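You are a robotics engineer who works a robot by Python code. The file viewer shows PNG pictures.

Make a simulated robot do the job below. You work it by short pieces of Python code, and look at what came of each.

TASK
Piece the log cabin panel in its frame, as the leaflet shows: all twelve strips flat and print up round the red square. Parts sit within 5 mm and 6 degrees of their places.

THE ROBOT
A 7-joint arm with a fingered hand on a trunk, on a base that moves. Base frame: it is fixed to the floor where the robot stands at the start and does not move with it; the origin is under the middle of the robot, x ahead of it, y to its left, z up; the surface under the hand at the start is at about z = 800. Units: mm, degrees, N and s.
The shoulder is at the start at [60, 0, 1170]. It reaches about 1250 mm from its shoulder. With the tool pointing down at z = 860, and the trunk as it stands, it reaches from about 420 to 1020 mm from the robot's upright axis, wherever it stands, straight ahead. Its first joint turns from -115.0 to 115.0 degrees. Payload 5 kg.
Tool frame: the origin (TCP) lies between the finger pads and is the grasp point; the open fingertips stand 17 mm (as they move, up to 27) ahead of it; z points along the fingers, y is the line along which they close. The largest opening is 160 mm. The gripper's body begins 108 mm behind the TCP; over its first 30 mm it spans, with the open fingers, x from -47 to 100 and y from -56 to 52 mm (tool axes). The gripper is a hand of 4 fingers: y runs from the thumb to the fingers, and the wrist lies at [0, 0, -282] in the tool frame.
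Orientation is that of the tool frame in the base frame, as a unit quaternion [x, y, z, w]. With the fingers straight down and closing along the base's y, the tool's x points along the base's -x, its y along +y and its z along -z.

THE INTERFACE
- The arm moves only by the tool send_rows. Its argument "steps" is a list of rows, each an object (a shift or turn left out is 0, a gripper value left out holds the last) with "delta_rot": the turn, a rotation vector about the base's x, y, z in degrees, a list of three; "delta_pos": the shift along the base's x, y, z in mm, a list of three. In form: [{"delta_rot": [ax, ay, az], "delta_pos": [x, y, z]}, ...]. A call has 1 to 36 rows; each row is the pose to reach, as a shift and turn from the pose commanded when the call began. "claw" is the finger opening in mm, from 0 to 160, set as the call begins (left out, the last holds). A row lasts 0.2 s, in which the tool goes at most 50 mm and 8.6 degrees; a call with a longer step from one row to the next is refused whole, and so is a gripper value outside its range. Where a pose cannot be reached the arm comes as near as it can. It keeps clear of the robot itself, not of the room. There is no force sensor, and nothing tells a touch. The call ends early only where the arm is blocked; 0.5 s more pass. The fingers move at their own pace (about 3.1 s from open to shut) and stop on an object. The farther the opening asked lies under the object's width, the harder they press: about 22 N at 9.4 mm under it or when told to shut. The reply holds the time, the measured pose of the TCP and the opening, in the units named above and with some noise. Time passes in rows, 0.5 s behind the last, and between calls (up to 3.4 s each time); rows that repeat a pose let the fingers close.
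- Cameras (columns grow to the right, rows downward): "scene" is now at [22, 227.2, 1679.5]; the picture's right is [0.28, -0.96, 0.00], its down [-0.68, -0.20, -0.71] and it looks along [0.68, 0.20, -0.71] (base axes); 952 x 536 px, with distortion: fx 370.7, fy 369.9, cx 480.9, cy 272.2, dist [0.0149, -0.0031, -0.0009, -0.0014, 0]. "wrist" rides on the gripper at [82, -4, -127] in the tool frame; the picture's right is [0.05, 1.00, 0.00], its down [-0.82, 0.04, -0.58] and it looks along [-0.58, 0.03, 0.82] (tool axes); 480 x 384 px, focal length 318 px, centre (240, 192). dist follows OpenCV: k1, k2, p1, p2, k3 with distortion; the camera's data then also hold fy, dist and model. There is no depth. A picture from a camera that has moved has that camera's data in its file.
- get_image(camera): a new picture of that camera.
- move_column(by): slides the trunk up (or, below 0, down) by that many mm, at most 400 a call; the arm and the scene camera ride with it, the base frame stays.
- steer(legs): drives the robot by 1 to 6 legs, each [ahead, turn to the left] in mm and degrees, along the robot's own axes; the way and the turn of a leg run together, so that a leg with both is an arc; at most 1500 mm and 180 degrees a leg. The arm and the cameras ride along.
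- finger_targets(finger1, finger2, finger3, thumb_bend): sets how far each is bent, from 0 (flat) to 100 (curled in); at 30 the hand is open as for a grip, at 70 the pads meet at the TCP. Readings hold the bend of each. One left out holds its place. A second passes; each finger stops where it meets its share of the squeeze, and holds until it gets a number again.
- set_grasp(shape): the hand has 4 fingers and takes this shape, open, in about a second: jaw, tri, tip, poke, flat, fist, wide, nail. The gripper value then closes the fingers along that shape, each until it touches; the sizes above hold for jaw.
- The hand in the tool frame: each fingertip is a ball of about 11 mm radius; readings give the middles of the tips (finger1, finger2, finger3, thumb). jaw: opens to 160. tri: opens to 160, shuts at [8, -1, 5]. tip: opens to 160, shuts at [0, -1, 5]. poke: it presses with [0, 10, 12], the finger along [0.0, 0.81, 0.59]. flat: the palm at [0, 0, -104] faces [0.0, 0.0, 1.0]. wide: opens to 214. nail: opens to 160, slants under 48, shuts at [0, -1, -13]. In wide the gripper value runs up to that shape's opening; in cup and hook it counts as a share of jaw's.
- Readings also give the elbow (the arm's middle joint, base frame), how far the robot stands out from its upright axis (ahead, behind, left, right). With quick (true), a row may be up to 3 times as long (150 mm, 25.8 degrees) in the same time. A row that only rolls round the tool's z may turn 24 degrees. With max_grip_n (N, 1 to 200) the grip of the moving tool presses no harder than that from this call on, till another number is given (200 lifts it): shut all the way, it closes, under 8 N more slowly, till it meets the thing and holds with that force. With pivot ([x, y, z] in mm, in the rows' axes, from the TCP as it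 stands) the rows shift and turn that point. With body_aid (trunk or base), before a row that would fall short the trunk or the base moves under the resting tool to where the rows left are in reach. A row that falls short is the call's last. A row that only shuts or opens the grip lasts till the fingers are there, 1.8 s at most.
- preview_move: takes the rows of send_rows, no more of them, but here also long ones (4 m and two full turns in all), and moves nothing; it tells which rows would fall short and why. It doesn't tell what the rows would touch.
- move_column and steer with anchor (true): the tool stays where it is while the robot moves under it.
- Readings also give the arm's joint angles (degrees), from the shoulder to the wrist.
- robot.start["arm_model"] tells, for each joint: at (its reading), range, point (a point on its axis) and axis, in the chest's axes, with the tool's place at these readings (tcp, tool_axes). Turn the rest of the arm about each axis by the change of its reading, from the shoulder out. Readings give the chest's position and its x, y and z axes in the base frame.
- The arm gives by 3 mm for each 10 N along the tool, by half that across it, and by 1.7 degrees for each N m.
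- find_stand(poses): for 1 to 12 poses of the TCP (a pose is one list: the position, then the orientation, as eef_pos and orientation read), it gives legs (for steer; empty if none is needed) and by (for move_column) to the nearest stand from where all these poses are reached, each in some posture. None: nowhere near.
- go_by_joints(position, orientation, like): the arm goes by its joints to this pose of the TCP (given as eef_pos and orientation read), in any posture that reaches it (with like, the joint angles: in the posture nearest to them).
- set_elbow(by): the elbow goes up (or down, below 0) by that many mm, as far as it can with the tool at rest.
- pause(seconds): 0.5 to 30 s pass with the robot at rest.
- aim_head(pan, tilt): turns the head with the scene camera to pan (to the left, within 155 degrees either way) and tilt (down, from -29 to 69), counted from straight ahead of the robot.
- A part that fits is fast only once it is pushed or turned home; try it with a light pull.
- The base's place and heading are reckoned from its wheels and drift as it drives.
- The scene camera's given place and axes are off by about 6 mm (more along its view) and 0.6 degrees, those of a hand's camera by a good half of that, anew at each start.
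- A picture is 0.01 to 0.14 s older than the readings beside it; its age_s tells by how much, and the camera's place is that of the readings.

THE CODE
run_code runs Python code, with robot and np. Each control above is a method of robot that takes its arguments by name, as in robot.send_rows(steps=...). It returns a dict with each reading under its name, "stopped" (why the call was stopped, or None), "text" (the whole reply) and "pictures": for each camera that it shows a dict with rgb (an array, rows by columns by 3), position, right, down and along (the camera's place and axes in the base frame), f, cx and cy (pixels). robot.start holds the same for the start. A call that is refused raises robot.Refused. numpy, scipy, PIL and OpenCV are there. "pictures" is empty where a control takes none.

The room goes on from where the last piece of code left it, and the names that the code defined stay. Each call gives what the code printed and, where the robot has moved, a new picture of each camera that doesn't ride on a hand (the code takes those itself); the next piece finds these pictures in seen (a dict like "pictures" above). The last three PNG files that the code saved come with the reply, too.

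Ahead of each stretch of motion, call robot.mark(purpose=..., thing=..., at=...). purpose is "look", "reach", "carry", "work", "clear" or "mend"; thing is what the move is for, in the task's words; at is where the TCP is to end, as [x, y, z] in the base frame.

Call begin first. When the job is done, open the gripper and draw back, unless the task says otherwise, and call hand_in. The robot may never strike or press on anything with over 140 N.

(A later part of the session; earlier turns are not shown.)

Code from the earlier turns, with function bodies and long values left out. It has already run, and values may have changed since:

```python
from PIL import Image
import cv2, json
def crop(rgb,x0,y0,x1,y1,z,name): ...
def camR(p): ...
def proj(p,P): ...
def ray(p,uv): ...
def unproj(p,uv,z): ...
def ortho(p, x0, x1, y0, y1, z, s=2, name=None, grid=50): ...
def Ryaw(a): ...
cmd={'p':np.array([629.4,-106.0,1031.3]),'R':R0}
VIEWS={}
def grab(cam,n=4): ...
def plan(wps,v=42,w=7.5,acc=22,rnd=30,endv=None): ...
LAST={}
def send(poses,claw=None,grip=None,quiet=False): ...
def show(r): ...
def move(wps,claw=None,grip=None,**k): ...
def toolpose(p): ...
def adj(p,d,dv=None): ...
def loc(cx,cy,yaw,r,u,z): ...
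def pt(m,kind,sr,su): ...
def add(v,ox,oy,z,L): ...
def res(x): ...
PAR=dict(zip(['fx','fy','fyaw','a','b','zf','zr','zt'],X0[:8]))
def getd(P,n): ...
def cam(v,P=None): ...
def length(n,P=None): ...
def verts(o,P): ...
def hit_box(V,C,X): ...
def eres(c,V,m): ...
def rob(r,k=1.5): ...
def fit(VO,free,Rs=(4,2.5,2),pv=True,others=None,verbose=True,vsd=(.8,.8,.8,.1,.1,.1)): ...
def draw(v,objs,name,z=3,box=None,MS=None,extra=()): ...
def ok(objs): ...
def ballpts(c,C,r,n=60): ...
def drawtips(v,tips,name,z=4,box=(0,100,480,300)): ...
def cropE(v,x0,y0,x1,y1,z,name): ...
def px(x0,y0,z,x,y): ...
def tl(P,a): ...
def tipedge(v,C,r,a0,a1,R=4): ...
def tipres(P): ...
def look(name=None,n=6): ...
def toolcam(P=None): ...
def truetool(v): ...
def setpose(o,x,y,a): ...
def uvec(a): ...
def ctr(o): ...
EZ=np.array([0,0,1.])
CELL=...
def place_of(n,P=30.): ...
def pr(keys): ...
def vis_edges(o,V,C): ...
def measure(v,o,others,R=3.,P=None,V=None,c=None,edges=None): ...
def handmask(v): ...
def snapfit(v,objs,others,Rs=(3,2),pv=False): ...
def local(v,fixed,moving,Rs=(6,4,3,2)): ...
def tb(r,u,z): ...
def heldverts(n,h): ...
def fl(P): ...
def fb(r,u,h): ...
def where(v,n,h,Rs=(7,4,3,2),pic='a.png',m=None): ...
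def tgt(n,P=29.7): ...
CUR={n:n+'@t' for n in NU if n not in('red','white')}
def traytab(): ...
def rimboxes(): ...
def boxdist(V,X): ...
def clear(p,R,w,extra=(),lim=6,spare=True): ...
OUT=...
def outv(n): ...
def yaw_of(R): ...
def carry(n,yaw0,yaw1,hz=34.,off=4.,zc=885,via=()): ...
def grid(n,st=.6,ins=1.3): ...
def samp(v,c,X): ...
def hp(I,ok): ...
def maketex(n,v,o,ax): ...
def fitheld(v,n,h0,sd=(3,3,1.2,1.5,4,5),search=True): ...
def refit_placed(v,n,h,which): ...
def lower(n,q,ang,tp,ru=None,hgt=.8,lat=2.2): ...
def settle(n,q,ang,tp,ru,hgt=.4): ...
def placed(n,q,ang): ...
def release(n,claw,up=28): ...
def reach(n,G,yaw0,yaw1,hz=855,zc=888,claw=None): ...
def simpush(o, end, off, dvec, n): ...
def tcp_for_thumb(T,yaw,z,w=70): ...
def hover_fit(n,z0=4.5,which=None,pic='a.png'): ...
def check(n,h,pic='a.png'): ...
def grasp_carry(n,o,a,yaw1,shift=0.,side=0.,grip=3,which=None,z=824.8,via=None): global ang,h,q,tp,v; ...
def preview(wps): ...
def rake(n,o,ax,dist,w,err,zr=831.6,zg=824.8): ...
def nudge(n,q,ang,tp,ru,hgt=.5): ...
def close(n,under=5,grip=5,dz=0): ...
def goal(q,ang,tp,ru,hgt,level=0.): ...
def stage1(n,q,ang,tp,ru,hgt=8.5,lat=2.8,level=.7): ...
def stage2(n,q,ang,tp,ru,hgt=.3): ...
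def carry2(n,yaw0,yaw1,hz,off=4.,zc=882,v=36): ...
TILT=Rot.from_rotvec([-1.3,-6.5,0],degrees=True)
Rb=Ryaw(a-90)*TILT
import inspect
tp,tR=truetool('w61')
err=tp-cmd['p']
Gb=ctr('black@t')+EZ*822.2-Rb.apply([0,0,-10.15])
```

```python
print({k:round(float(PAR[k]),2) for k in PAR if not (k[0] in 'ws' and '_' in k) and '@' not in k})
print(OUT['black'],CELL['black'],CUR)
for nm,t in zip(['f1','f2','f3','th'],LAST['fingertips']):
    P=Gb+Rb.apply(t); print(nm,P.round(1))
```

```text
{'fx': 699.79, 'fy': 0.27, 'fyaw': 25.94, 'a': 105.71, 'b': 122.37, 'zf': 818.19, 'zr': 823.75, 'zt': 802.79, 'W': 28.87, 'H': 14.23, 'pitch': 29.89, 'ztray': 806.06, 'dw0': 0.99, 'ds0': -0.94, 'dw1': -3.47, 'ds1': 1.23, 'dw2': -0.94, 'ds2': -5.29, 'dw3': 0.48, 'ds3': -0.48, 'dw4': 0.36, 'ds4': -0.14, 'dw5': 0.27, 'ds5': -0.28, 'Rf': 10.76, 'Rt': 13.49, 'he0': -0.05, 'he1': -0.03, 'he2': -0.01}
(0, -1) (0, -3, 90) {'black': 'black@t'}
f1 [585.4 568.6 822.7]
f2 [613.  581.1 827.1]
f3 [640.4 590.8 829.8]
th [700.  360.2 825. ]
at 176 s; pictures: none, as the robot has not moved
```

```python
Gc=Gb-Rb.apply([0,0.8,0])-err*[.5,.5,0]
robot.mark(purpose='reach',thing='black strip',at=[float(x) for x in Gc.round(1)])
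r=move([(Gc,Rb)],v=14,acc=8,endv=6)
def blackmask(v,l=22,r=440):
    m=np.zeros((384,480),bool); m[:,:l]=True; m[:,r:]=True; VIEWS[v]['mask']=m
v=look(); blackmask(v,0,480)
crop(VIEWS[v]['rgb'],0,0,480,384,2,'a.png')
```

```text
t 177.3 pos [659.2, 471.9, 812.3] err [0.7 0.9 0.2] rot err [ 0.01  0.07 -0.08] w 212.6 tips [[30.2, 117.1, -11.4], [-0.4, 118.6, -12.3], [-29.6, 117.5, -11.7], [0.2, -118.9, -15.7]] J [-20.1, 56.2, 27.1, 91.3, -40.7, 35.6, -43.3] chest [-0.1, 0.6, 1169.7]
w62 tool [659.4 471.3 812. ] err [ 0.9  0.3 -0.1] [ 0.    0.01 -0.12]
at 177 s; pictures: scene, a.png
```

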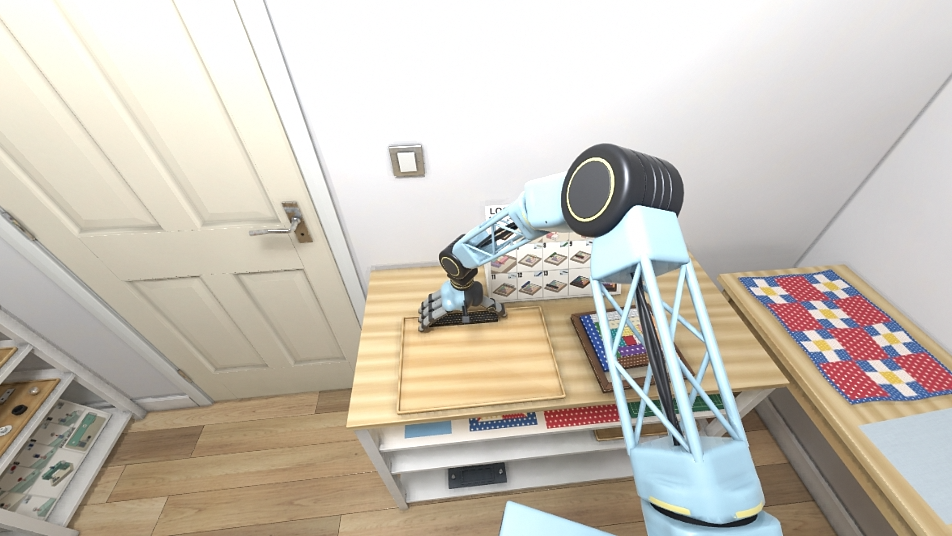

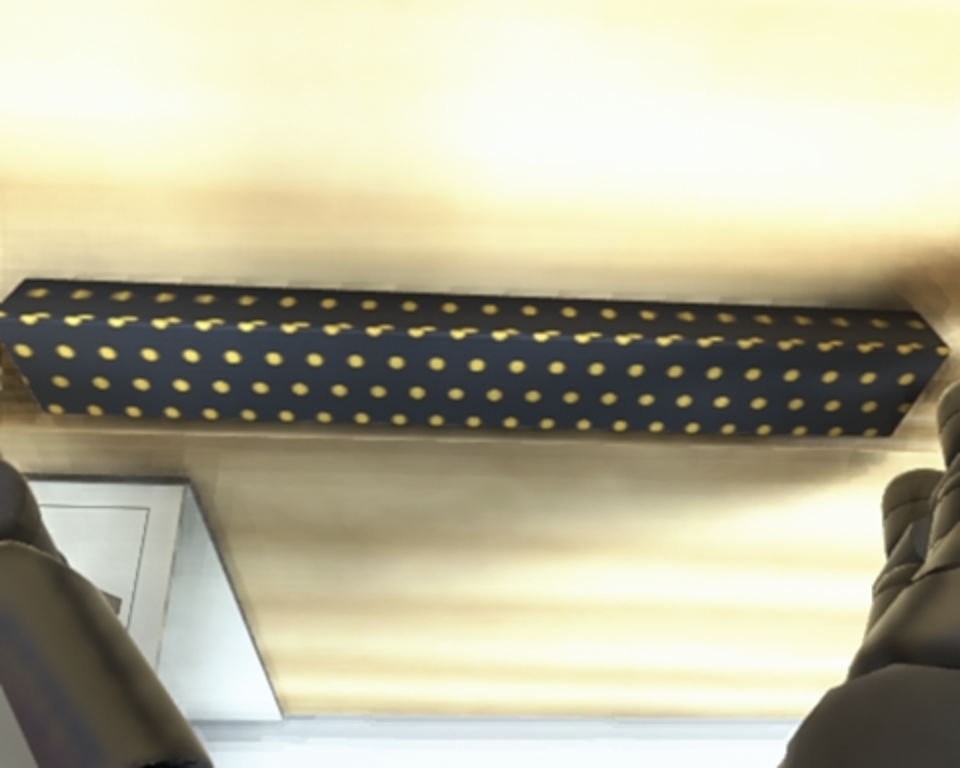

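```python
h,_=fitheld(v,'black',[0,0.8,-8.5,1.3,6.5,0],sd=(2,2,1.2,1,2,2))
def drawheld(v,n,h,name='a.png',z=2):
    tp,tR=truetool(v); draw(v,[],name,z=z,extra=[tR.apply(heldverts(n,h))+tp])
drawheld(v,'black',h)
```

```text
held [ 0.13  0.79 -6.4   1.39  6.42  0.  ] ncc 0.99 sd [0.1  0.08 0.12 0.11 0.42 0.1 ]
at 177 s; pictures: a.png
```

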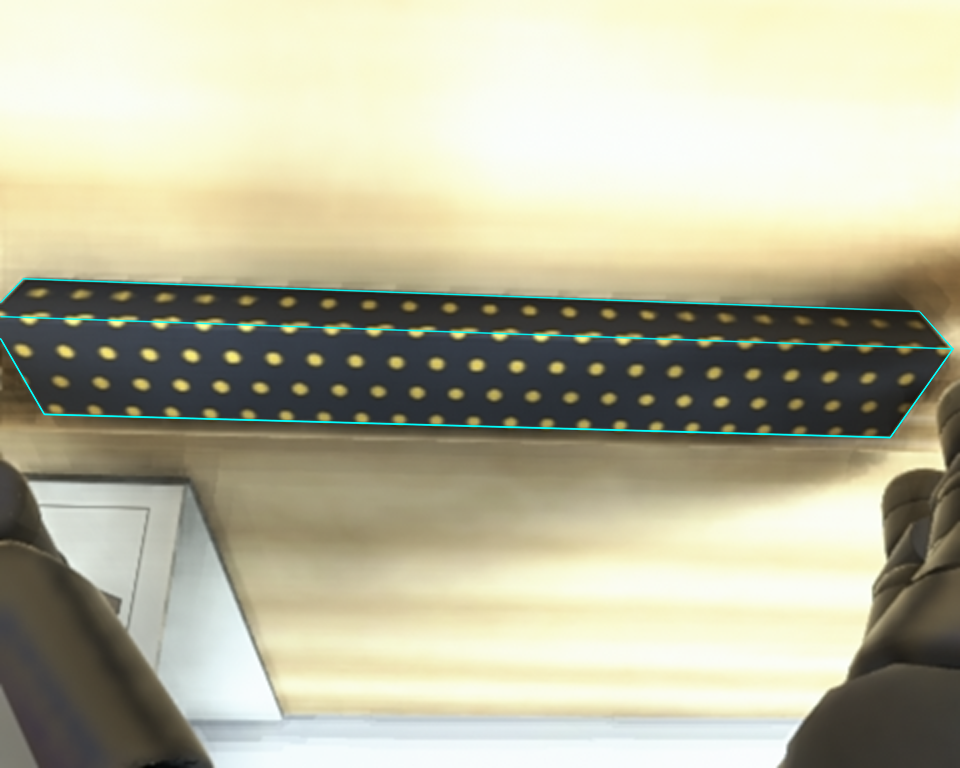

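```python
okk=close('black',under=6,grip=4,dz=-2.0); print(okk, LAST['bend'])
v=look(); blackmask(v,22,440)
h,_=fitheld(v,'black',[0.1,0.8,-8.4,1.35,6.45,0],sd=(2,2,1.2,1,2,2),search=False)
drawheld(v,'black',h)
```

```text
t 178.2 pos [658.4, 471.2, 810.5] err [-0.1  0.2  0.4] rot err [ 0.13  0.09 -0.07] w 210.1 tips [[29.3, 112.9, -8.5], [0.1, 115.8, -10.0], [-30.7, 113.7, -9.4], [-0.1, -116.0, -12.7]] J [-20.1, 56.3, 26.9, 91.3, -40.8, 35.4, -43.2] chest [-0.1, 0.6, 1169.7]
True [12.0, 10.0, 12.0, 0.0]
w63 tool [659.4 470.  811.2] err [ 0.9 -1.   1.1] [ 0.   -0.04 -0.12]
held [-0.13  1.04 -8.88  1.25  6.51  0.  ] ncc 0.99 sd [0.11 0.08 0.13 0.12 0.41 0.11]
at 178 s; pictures: scene, a.png
```

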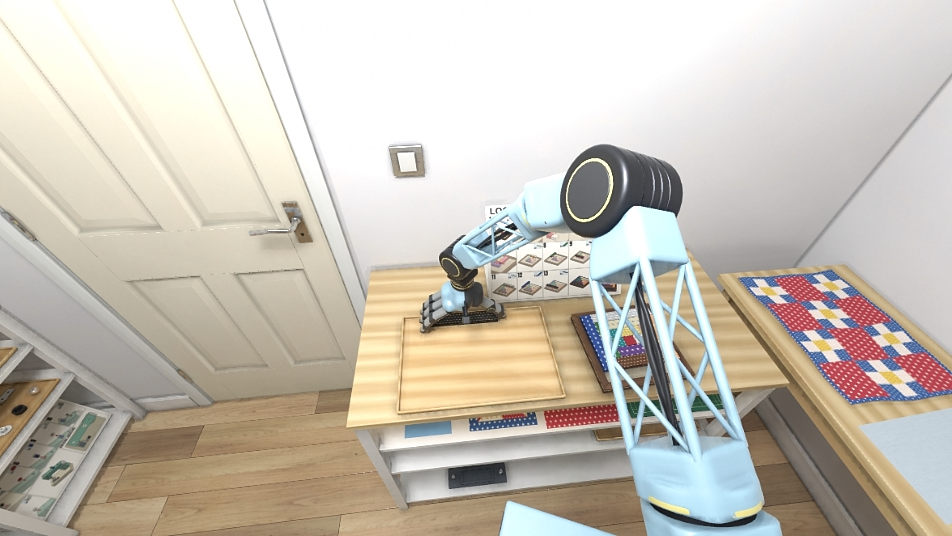

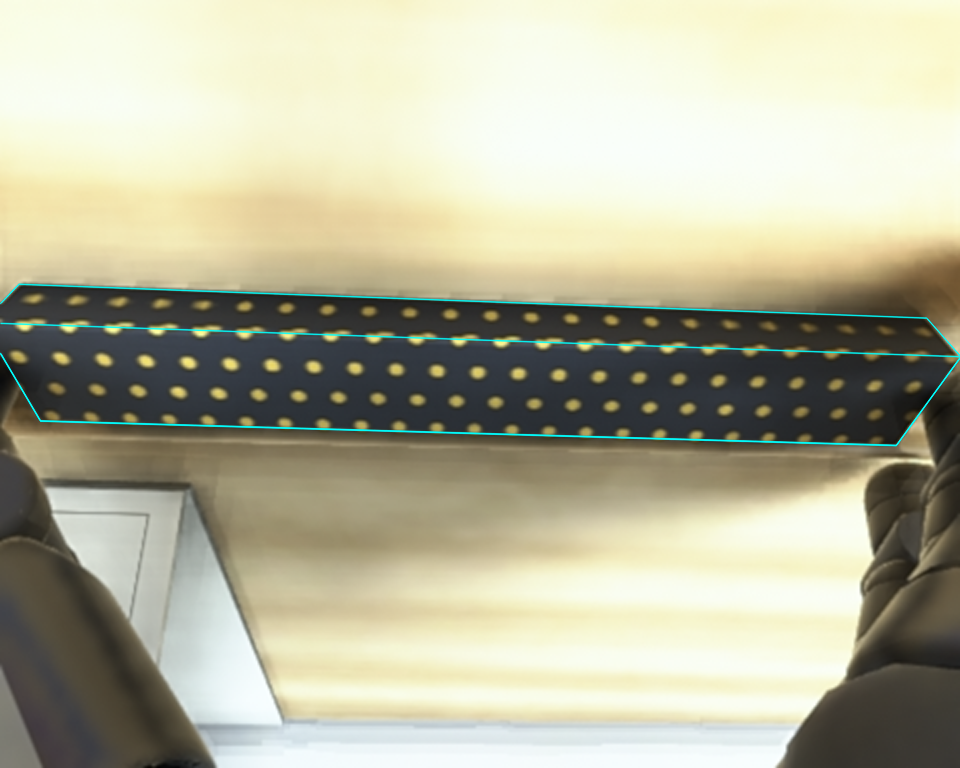

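```python
r=robot.finger_targets(finger1=0,finger3=0); LAST.clear(); LAST.update(r); show(r); print(r['bend'])
Tb=fb(0,-89.3,0)
robot.mark(purpose='carry',thing='black strip',at=[round(float(Tb[0]),1),round(float(Tb[1]),1),round(float(PAR['zf']+6),1)])
r=move([(cmd['p']+EZ*26,Rb)],v=14,acc=8)
v=look(); blackmask(v,22,440)
h,_=fitheld(v,'black',h,sd=(2,2,1.5,1,4,2),search=False)
drawheld(v,'black',h)
```

```text
t 179.1 pos [658.5, 471.3, 810.9] err [-0.   0.3  0.8] rot err [ 0.01  0.07 -0.08] w 213.1 tips [[30.7, 110.0, -5.6], [-0.1, 114.3, -8.7], [-30.5, 110.5, -6.8], [-0.1, -116.0, -12.7]] J [-20.2, 56.2, 26.9, 91.4, -40.9, 35.5, -43.2] chest [-0.1, 0.6, 1169.7]
[15.0, 12.0, 14.0, 0.0]
t 180.2 pos [659.7, 471.7, 835.4] err [ 1.2  0.7 -0.7] rot err [ 0.15 -0.02 -0.08] w 212.4 tips [[30.7, 109.0, -6.2], [-0.1, 114.3, -8.7], [-29.4, 109.8, -6.0], [0.0, -115.7, -11.5]] J [-19.3, 54.4, 28.1, 91.6, -39.7, 37.1, -44.2] chest [0.0, 0.6, 1169.7]
w64 tool [660.5 470.4 835.5] err [ 1.9 -0.6 -0.6] [ 0.08 -0.06 -0.13]
held [-0.16  0.84 -8.02  1.07  6.63 -0.02] ncc 0.98 sd [0.11 0.08 0.13 0.13 0.42 0.11]
at 180 s; pictures: scene, a.png
```

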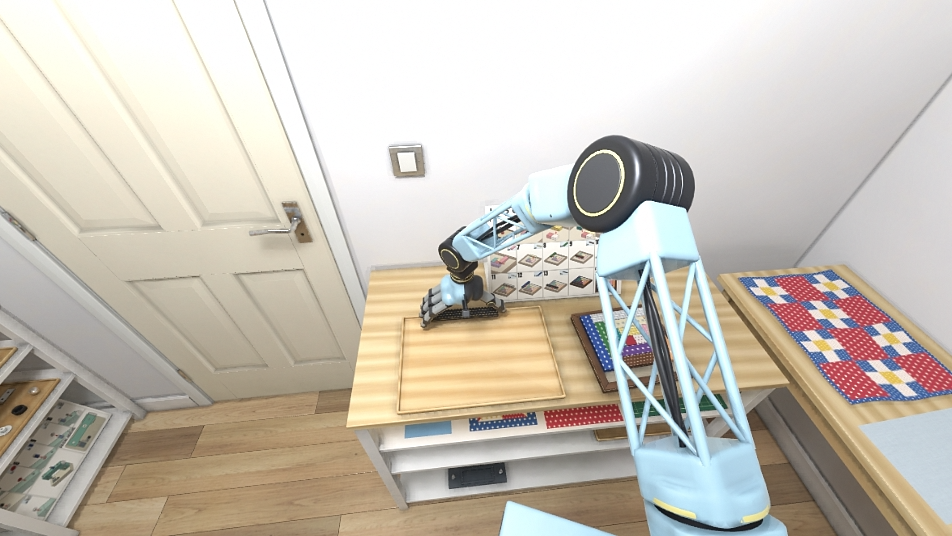

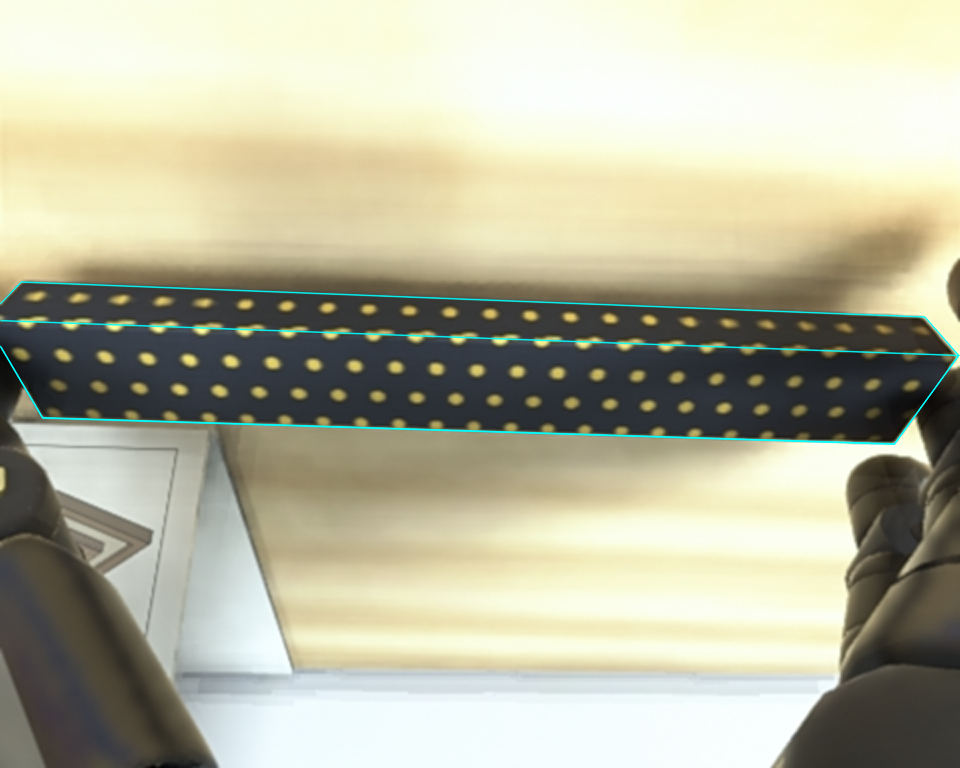

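```python
CUR.pop('black',None)
Rf_=Ryaw(PAR['fyaw'])*TILT
bot=heldverts('black',h)[4:].mean(0)
T=fb(0,-89.3-4,18)-Rf_.apply(bot); G=cmd['p'].copy(); d=T-G; d[2]=0; d/=np.linalg.norm(d)
print('T',T.round(1))
A=G+d*35; A[2]=866; B=T-d*40; B[2]=868
y0,y1=21.6,PAR['fyaw']
w=[(A,Ryaw(y0+.06*(y1-y0))*TILT),((A+B)/2+EZ*6,Ryaw((y0+y1)/2)*TILT),(B,Ryaw(y0+.95*(y1-y0))*TILT),(T+EZ*12,Rf_),(T,Rf_)]
r=move(w,rnd=40,endv=8,v=32,acc=10,w=6.5)
v=look(); blackmask(v,22,440)
h,_=fitheld(v,'black',h,sd=(2,2,1.5,1,4,2),search=False)
q,ang,tp,tR=where(v,'black',h)
```

```text
T [616.9 -40.8 842.4]
t 184.7 pos [616.8, -40.1, 842.4] err [-0.1  0.7 -0. ] rot err [-0.07 -0.05 -0.13] w 212.3 tips [[30.7, 109.0, -6.2], [-0.1, 114.3, -8.7], [-29.4, 109.8, -6.0], [0.0, -115.7, -11.5]] J [31.3, 41.6, 29.9, 122.9, -46.0, 20.7, -81.1] chest [0.2, 0.3, 1169.6]
w65 tool [615.9 -40.7 842.5] err [-1.   0.2  0. ] [-0.15 -0.04 -0.26]
held [-0.26  0.83 -7.88  1.04  6.8  -0.01] ncc 0.97 sd [0.11 0.08 0.14 0.13 0.42 0.11]
w65 dv [ 1.25  1.69 -0.85  0.08  0.04 -0.01] err [ 0.2  2.  -0.8] | piece r,u [ -1.7  -92.17] angle -0.24 bottom [16.6 16.8 17.5 17.3]
at 185 s; pictures: scene, a.png
```

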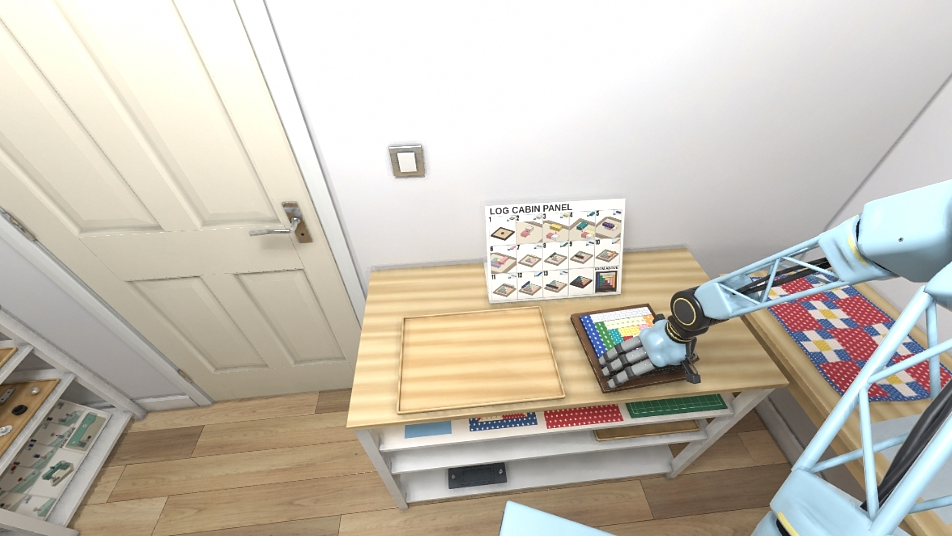

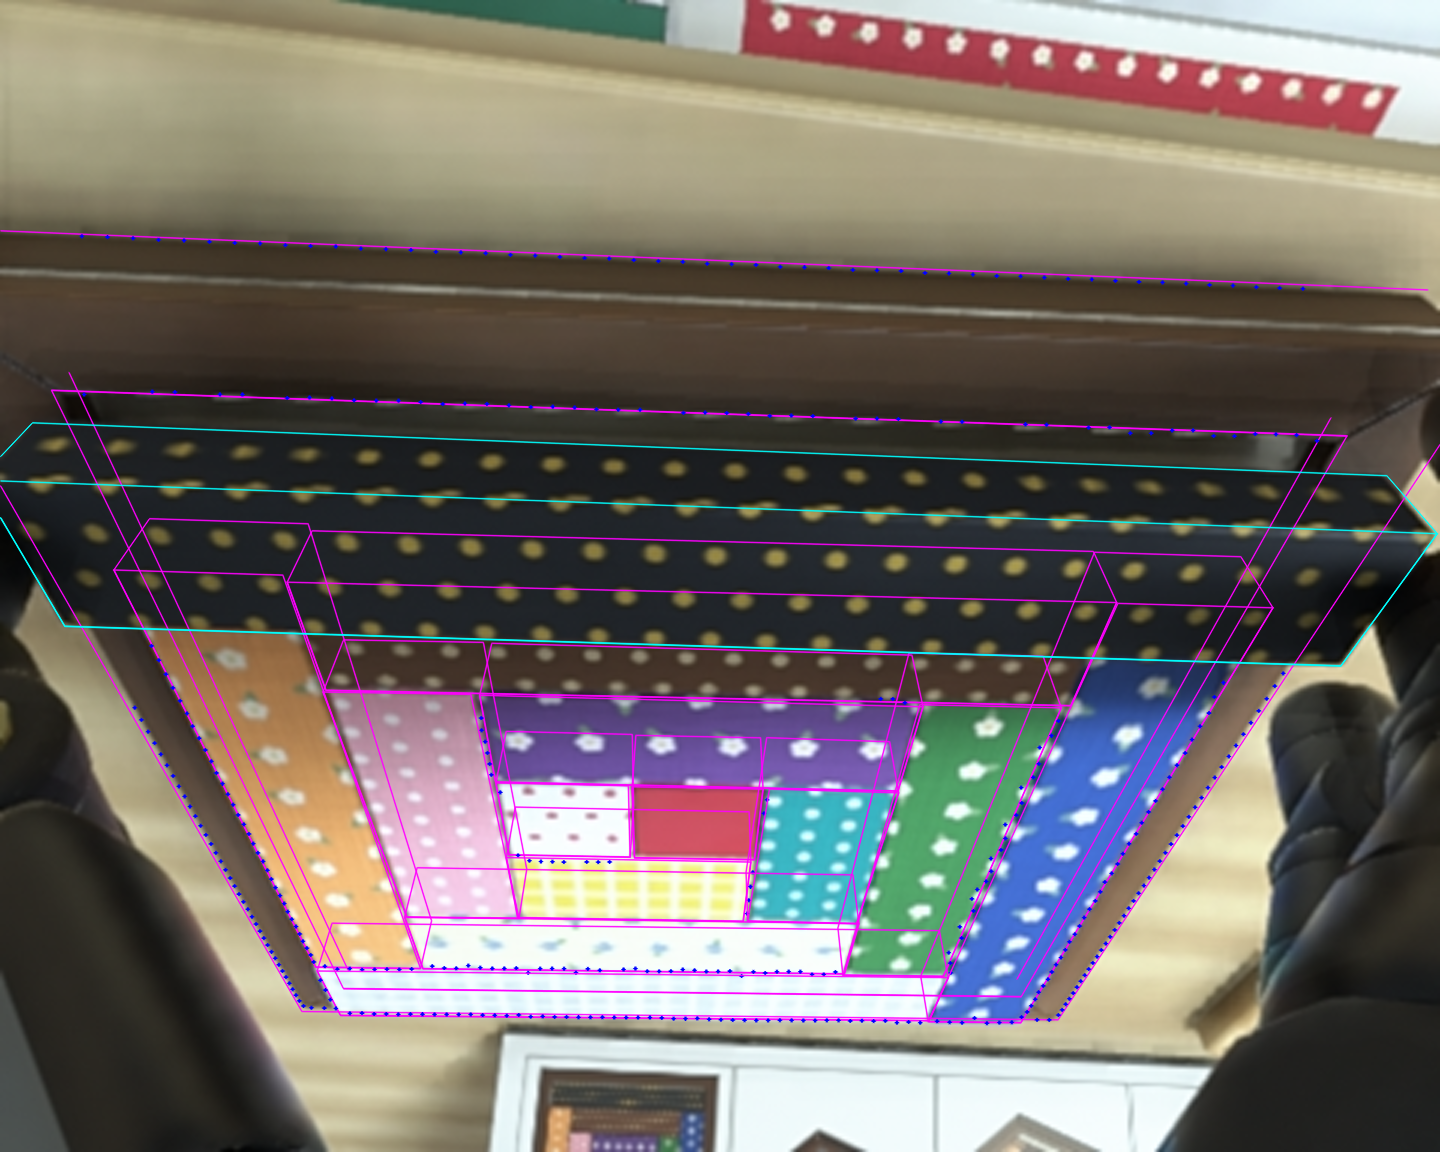

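```python
def checkb(h,pic='a.png'):
    v=look(); blackmask(v,22,440); VIEWS[v]['mask'][222:,418:]=True; VIEWS[v]['mask'][215:,:45]=True
    h,_=fitheld(v,'black',h,sd=(1,1,.7,.7,2,2),search=False); q,ang,tp,tR=where(v,'black',h,pic=pic); return v,h,q,ang,tp
r=stage1('black',q,ang,tp,(0.1,-89.4),hgt=8.3,lat=2.4,level=0)
v,h,q,ang,tp=checkb(h)
```

```text
t 185.8 pos [620.5, -38.8, 833.2] err [ 0.3  2.4 -0.5] rot err [-0.25  0.13 -0.  ] w 212.3 tips [[30.7, 109.0, -6.2], [-0.1, 114.3, -8.7], [-29.4, 109.8, -6.0], [0.0, -115.7, -11.5]] J [30.6, 42.6, 29.1, 122.3, -46.7, 20.2, -81.1] chest [0.4, 0.3, 1169.6]
w66 tool [619.6 -39.8 833.2] err [-0.6  1.4 -0.4] [-0.25 -0.02  0.08]
held [-0.24  0.83 -7.88  1.05  6.99  0.  ] ncc 0.97 sd [0.11 0.08 0.13 0.13 0.4  0.11]
w66 dv [ 0.59  0.74 -0.32  0.08  0.01 -0.08] err [ 0.   2.2 -0.7] | piece r,u [ -0.15 -89.5 ] angle 0.26 bottom [8.1 8.4 8.7 8.4]
at 186 s; pictures: scene, a.png
```

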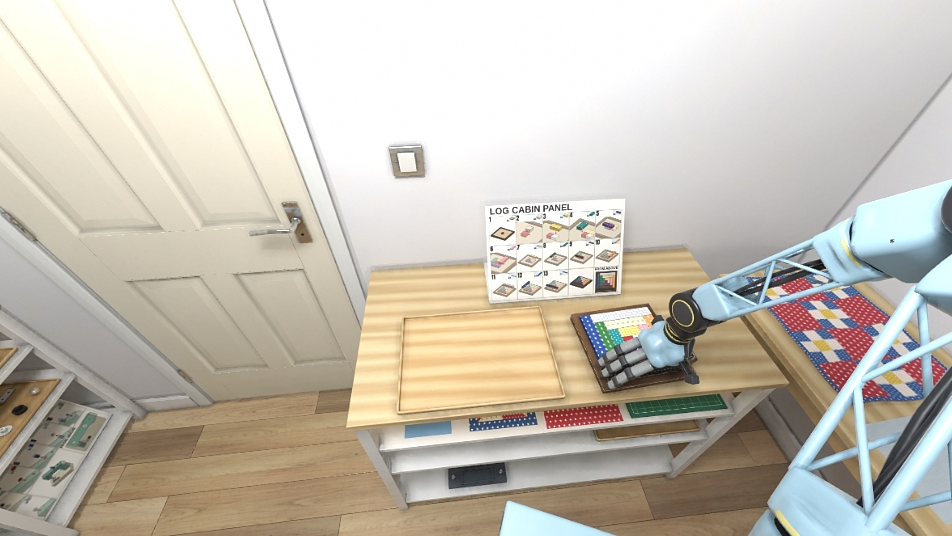

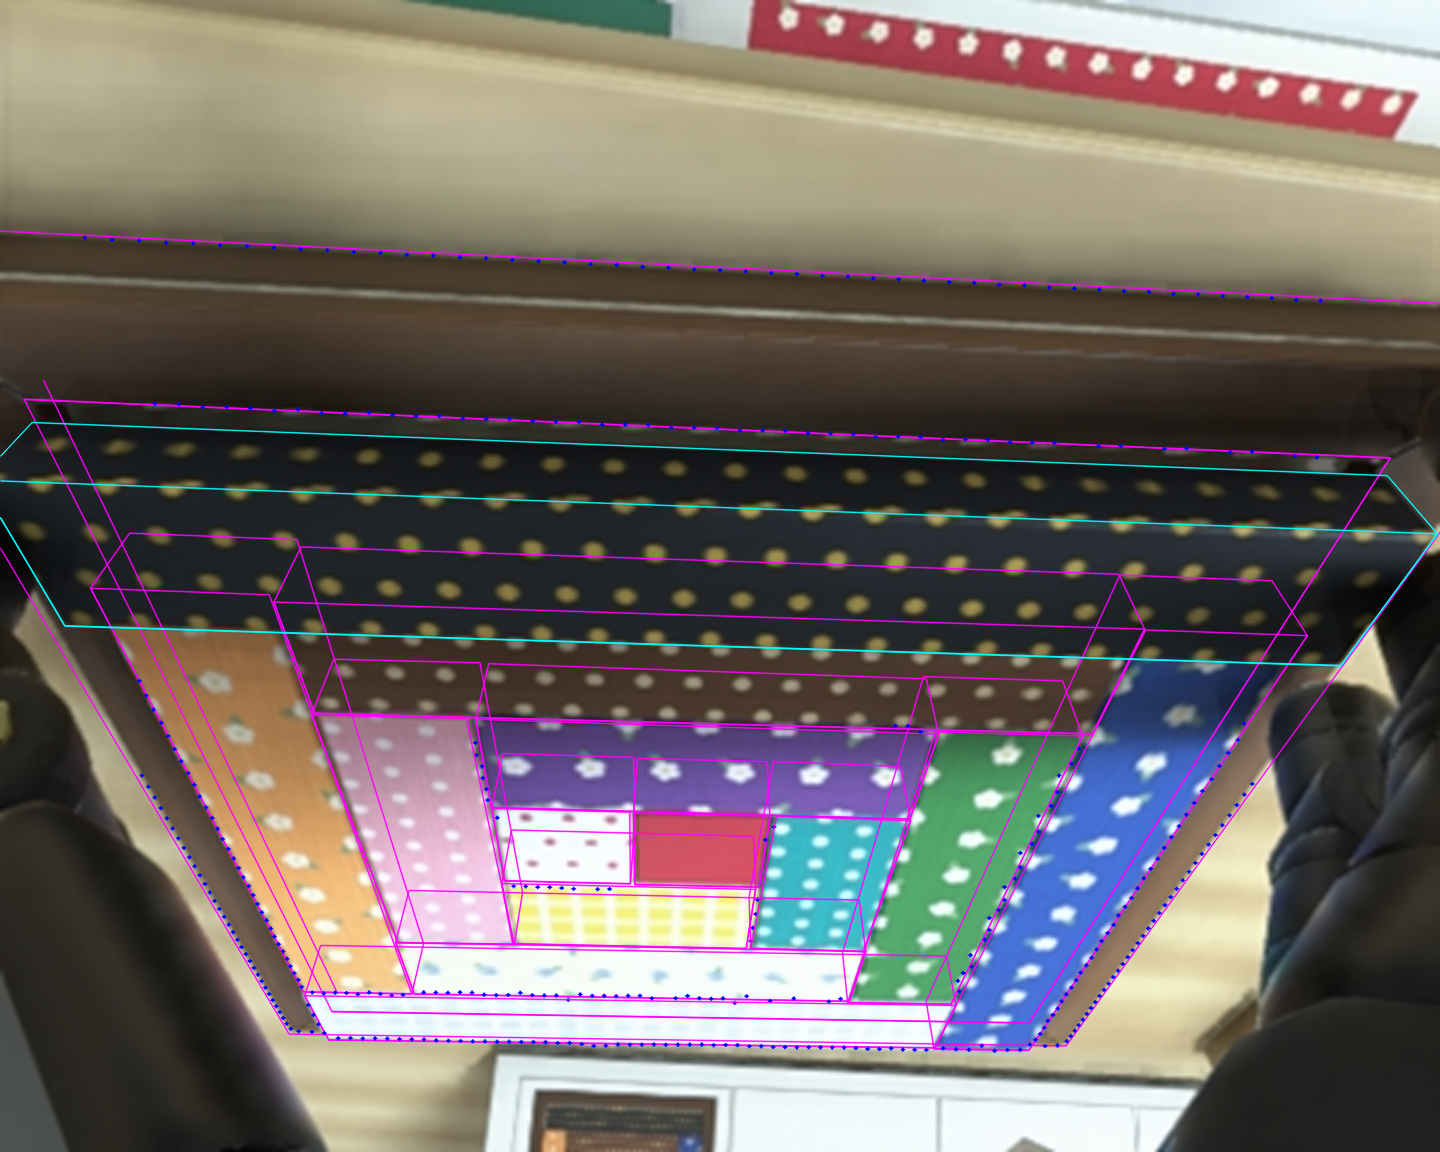

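```python
r=stage2('black',q,ang,tp,(0.1,-89.5),hgt=3.0)
v,h,q,ang,tp=checkb(h)
```

```text
t 186.8 pos [620.2, -40.2, 828.7] err [-0.1  1.3  0.5] rot err [-0.03  0.18  0.38] w 212.8 tips [[30.4, 110.1, -5.6], [-0.1, 114.3, -8.7], [-31.3, 110.4, -7.9], [0.0, -115.7, -11.5]] J [30.6, 43.2, 28.9, 122.1, -46.9, 19.9, -81.2] chest [0.4, 0.3, 1169.7]
w67 tool [619.5 -39.9 829.5] err [-0.8  1.6  1.2] [-0.04  0.01  0.43]
held [-0.41  0.92 -7.9   1.17 14.63 -0.05] ncc 0.97 sd [0.11 0.07 0.13 0.12 0.34 0.12]
w67 dv [ 0.46  0.53 -1.5   0.07 -0.1  -0.11] err [-0.1  2.1 -0.1] | piece r,u [ 6.000e-02 -9.045e+01] angle 0.44 bottom [1.6 5.6 6.  2. ]
at 187 s; pictures: scene, a.png
```

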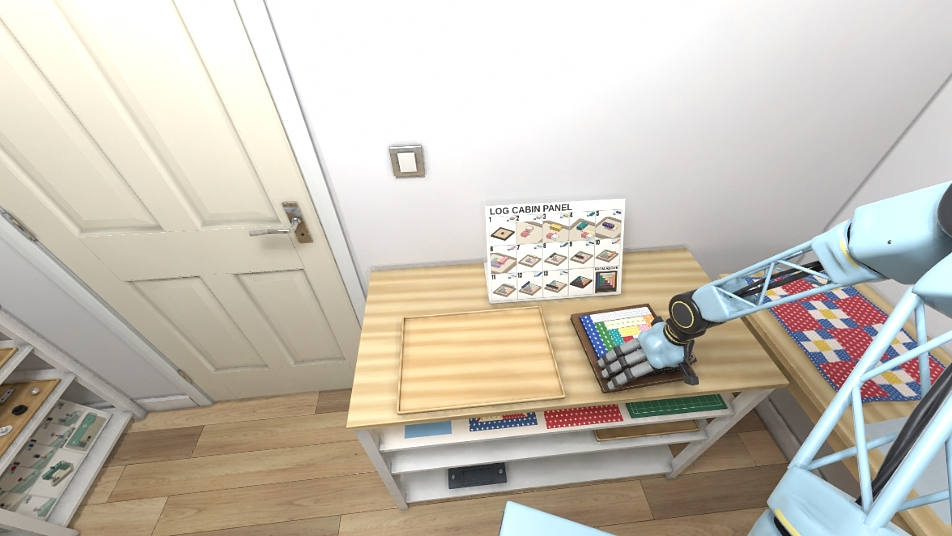

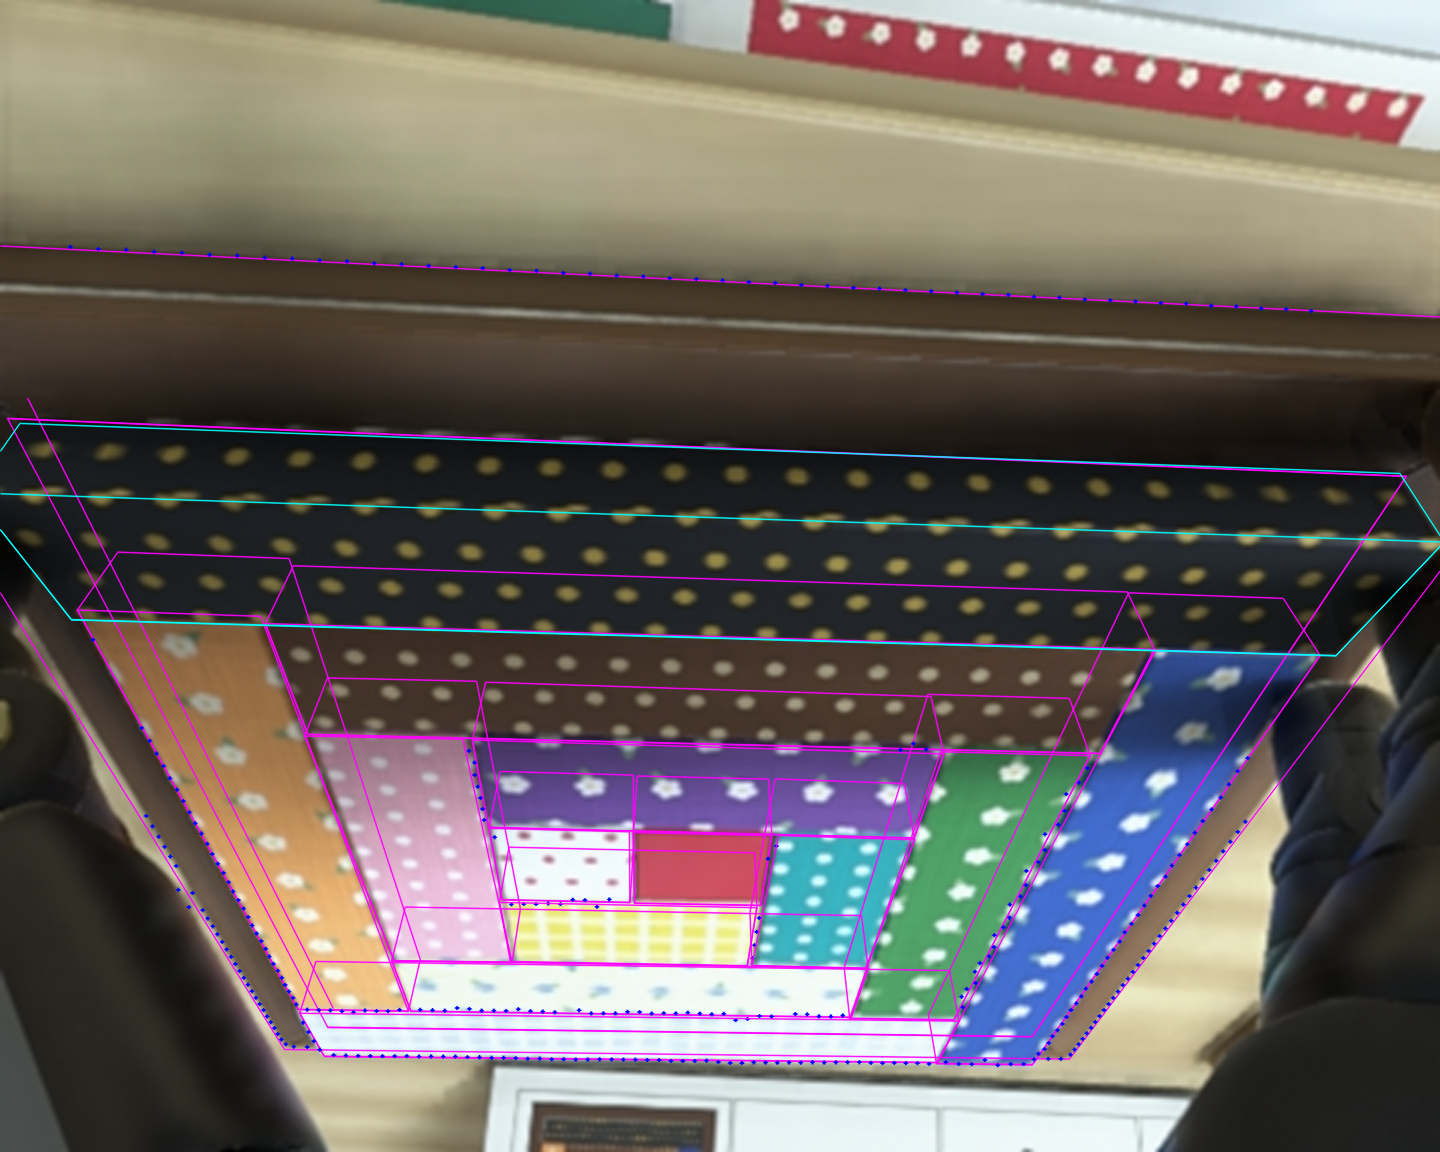

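```python
print(q.round(2))
P1,R1=goal(q,ang+0.1,tp,np.array((0.1,-88.9)),3.6); print((P1-cmd['p']).round(2),(R1*cmd['R'].inv()).as_rotvec(degrees=True).round(2))
r=send([(P1,R1)])
v,h,q,ang,tp=checkb(h); print(q.round(2))
```

```text
[[ 104.06  -74.37   15.64]
 [ 104.29 -102.96   19.67]
 [-103.93 -104.55   20.14]
 [-104.16  -75.96   16.1 ]
 [ 104.05  -76.36    1.55]
 [ 104.27 -104.95    5.59]
 [-103.95 -106.54    6.05]
 [-104.17  -77.95    2.01]]
[ 1.42  0.63 -0.2 ] [-0.    0.   -0.54]
t 187.3 pos [620.7, -39.9, 828.4] err [-1.   0.9  0.4] rot err [0.17 0.36 0.68] w 213.8 tips [[29.7, 110.5, -5.6], [-0.1, 114.3, -8.7], [-31.3, 110.4, -7.9], [0.0, -115.7, -11.5]] J [30.8, 43.4, 29.1, 121.8, -46.6, 20.3, -81.4] chest [0.3, 0.4, 1169.6]
w68 tool [620.1 -39.7 827.7] err [-1.6  1.2 -0.3] [0.13 0.27 0.8 ]
held [-0.33  1.01 -7.73  1.31 18.25 -0.06] ncc 0.97 sd [0.11 0.07 0.13 0.11 0.31 0.12]
w68 dv [ 0.26  0.06 -0.54  0.15 -0.1  -0.13] err [-1.1  1.3 -0.6] | piece r,u [  0.31 -90.61] angle 0.3 bottom [-0.4  5.5  6.6  0.7]
[[ 104.36  -74.48   13.5 ]
 [ 104.54 -102.74   19.39]
 [-103.68 -103.85   20.54]
 [-103.86  -75.58   14.65]
 [ 104.3   -77.38   -0.43]
 [ 104.48 -105.65    5.46]
 [-103.74 -106.75    6.61]
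 [-103.92  -78.49    0.72]]
at 187 s; pictures: scene, a.png
```

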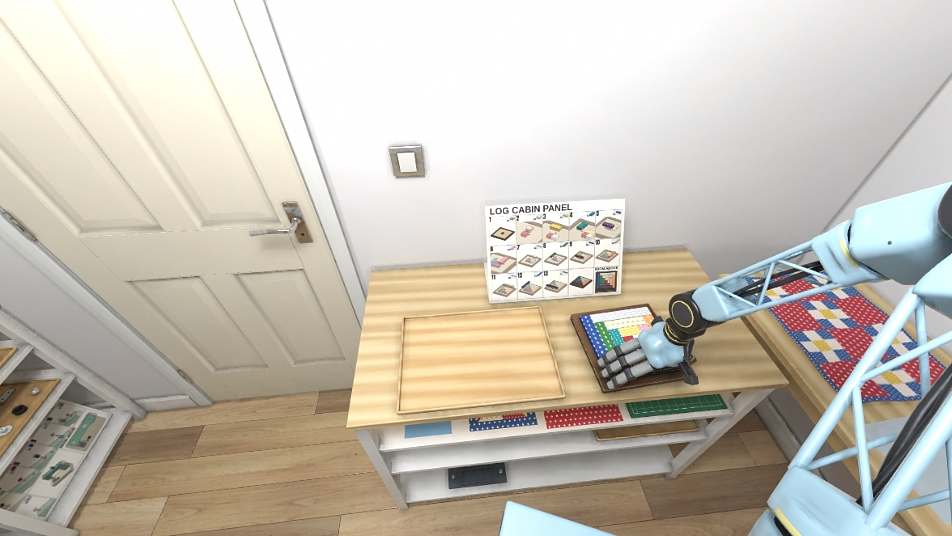

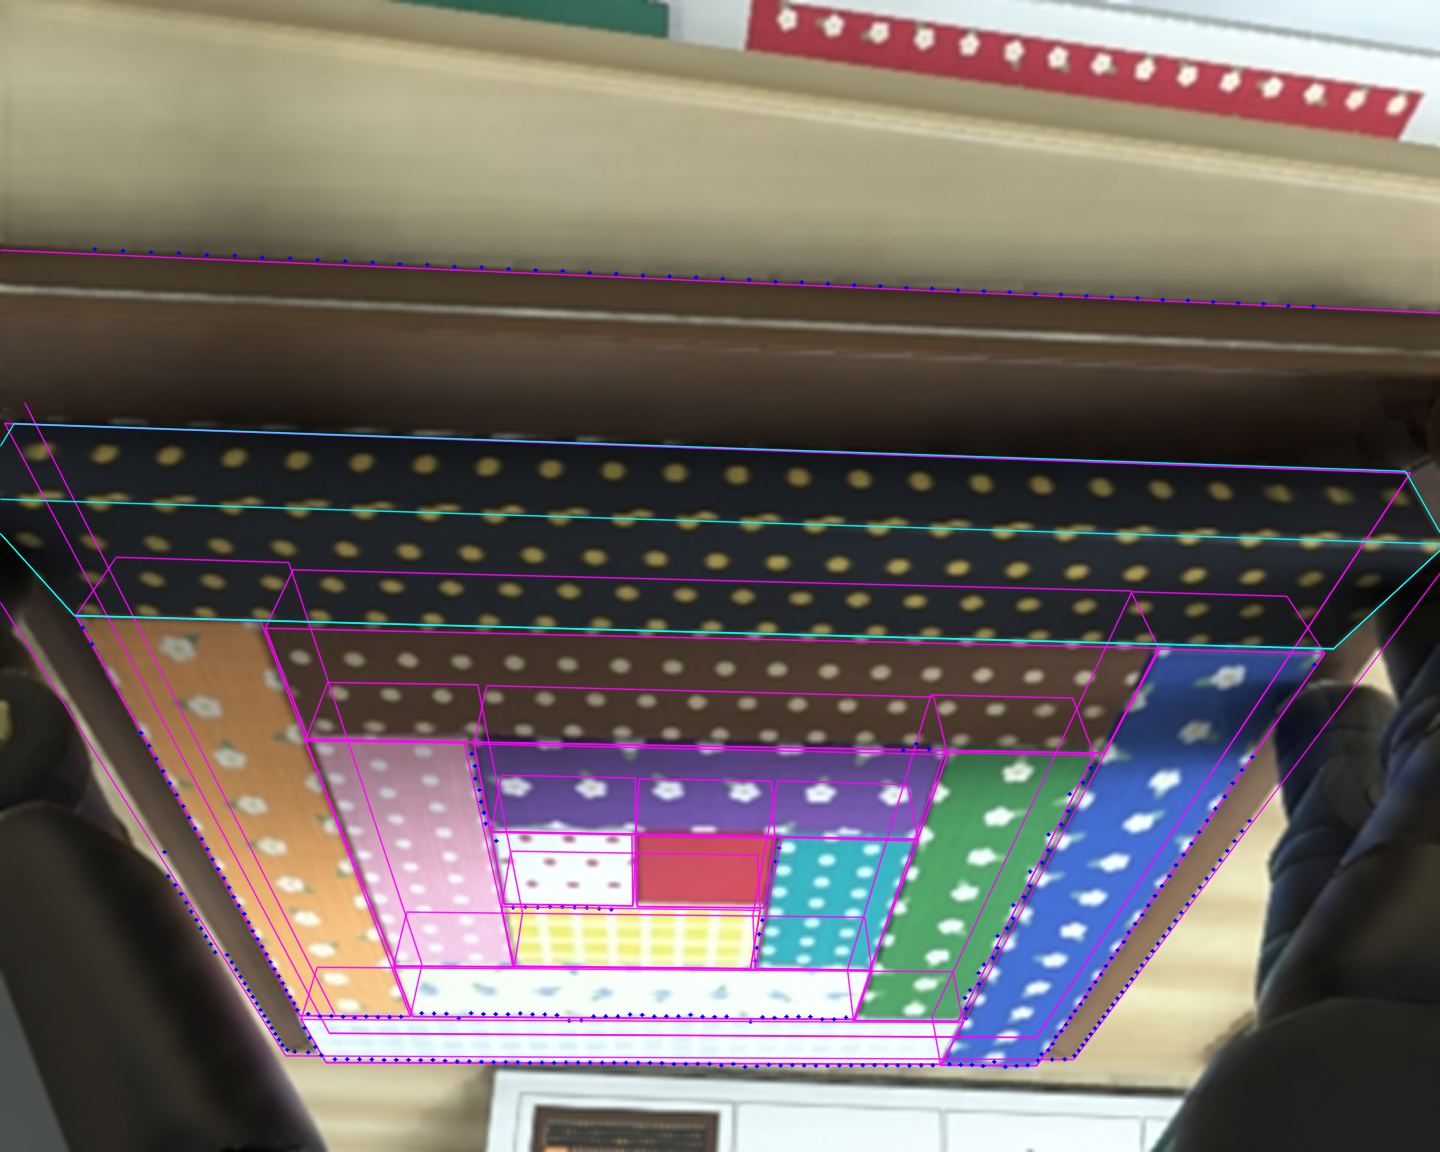

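```python
im=VIEWS[v]['rgb']; g=np.clip((im/255.)**0.5*255*1.15,0,255)
A=cv2.resize(g[110:260,0:150].astype(np.uint8),None,fx=5,fy=5,interpolation=cv2.INTER_CUBIC)
B=cv2.resize(g[120:270,330:480].astype(np.uint8),None,fx=5,fy=5,interpolation=cv2.INTER_CUBIC)
Image.fromarray(np.hstack([A,B])).save('a.png')
im=VIEWS['w66']['rgb']; g=np.clip((im/255.)**0.5*255*1.15,0,255)
A=cv2.resize(g[110:260,0:150].astype(np.uint8),None,fx=5,fy=5,interpolation=cv2.INTER_CUBIC)
B=cv2.resize(g[120:270,330:480].astype(np.uint8),None,fx=5,fy=5,interpolation=cv2.INTER_CUBIC)
Image.fromarray(np.hstack([A,B])).save('b.png')
tpv,tRv=truetool(v)
for nm,t in zip(['f1','f2','f3','th'],LAST['fingertips']): print(nm,fl(tpv+tRv.apply(t)).round(1))
for o in ['orange@f','brown@f','blue@f','pale@f']: print(o,fl(verts(o,PAR))[:4,:2].round(1).tolist())
print(LAST['bend'])
```

```text
f1 [[-109.2 -119.1   14.6]]
f2 [[-112.9  -89.9   21.2]]
f3 [[-109.   -58.8   23.8]]
th [[117.1 -89.5  17.4]]
orange@f [[74.6, -75.1], [103.5, -75.2], [103.9, 73.2], [75.0, 73.3]]
brown@f [[74.3, -73.5], [74.2, -44.6], [-74.3, -45.3], [-74.1, -74.2]]
blue@f [[-103.3, -74.0], [-74.4, -74.0], [-74.3, 104.4], [-103.2, 104.4]]
pale@f [[104.0, 75.6], [103.9, 104.5], [-74.4, 103.6], [-74.3, 74.8]]
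[14.0, 12.0, 14.0, 0.0]
at 187 s; pictures: a.png, b.png
```

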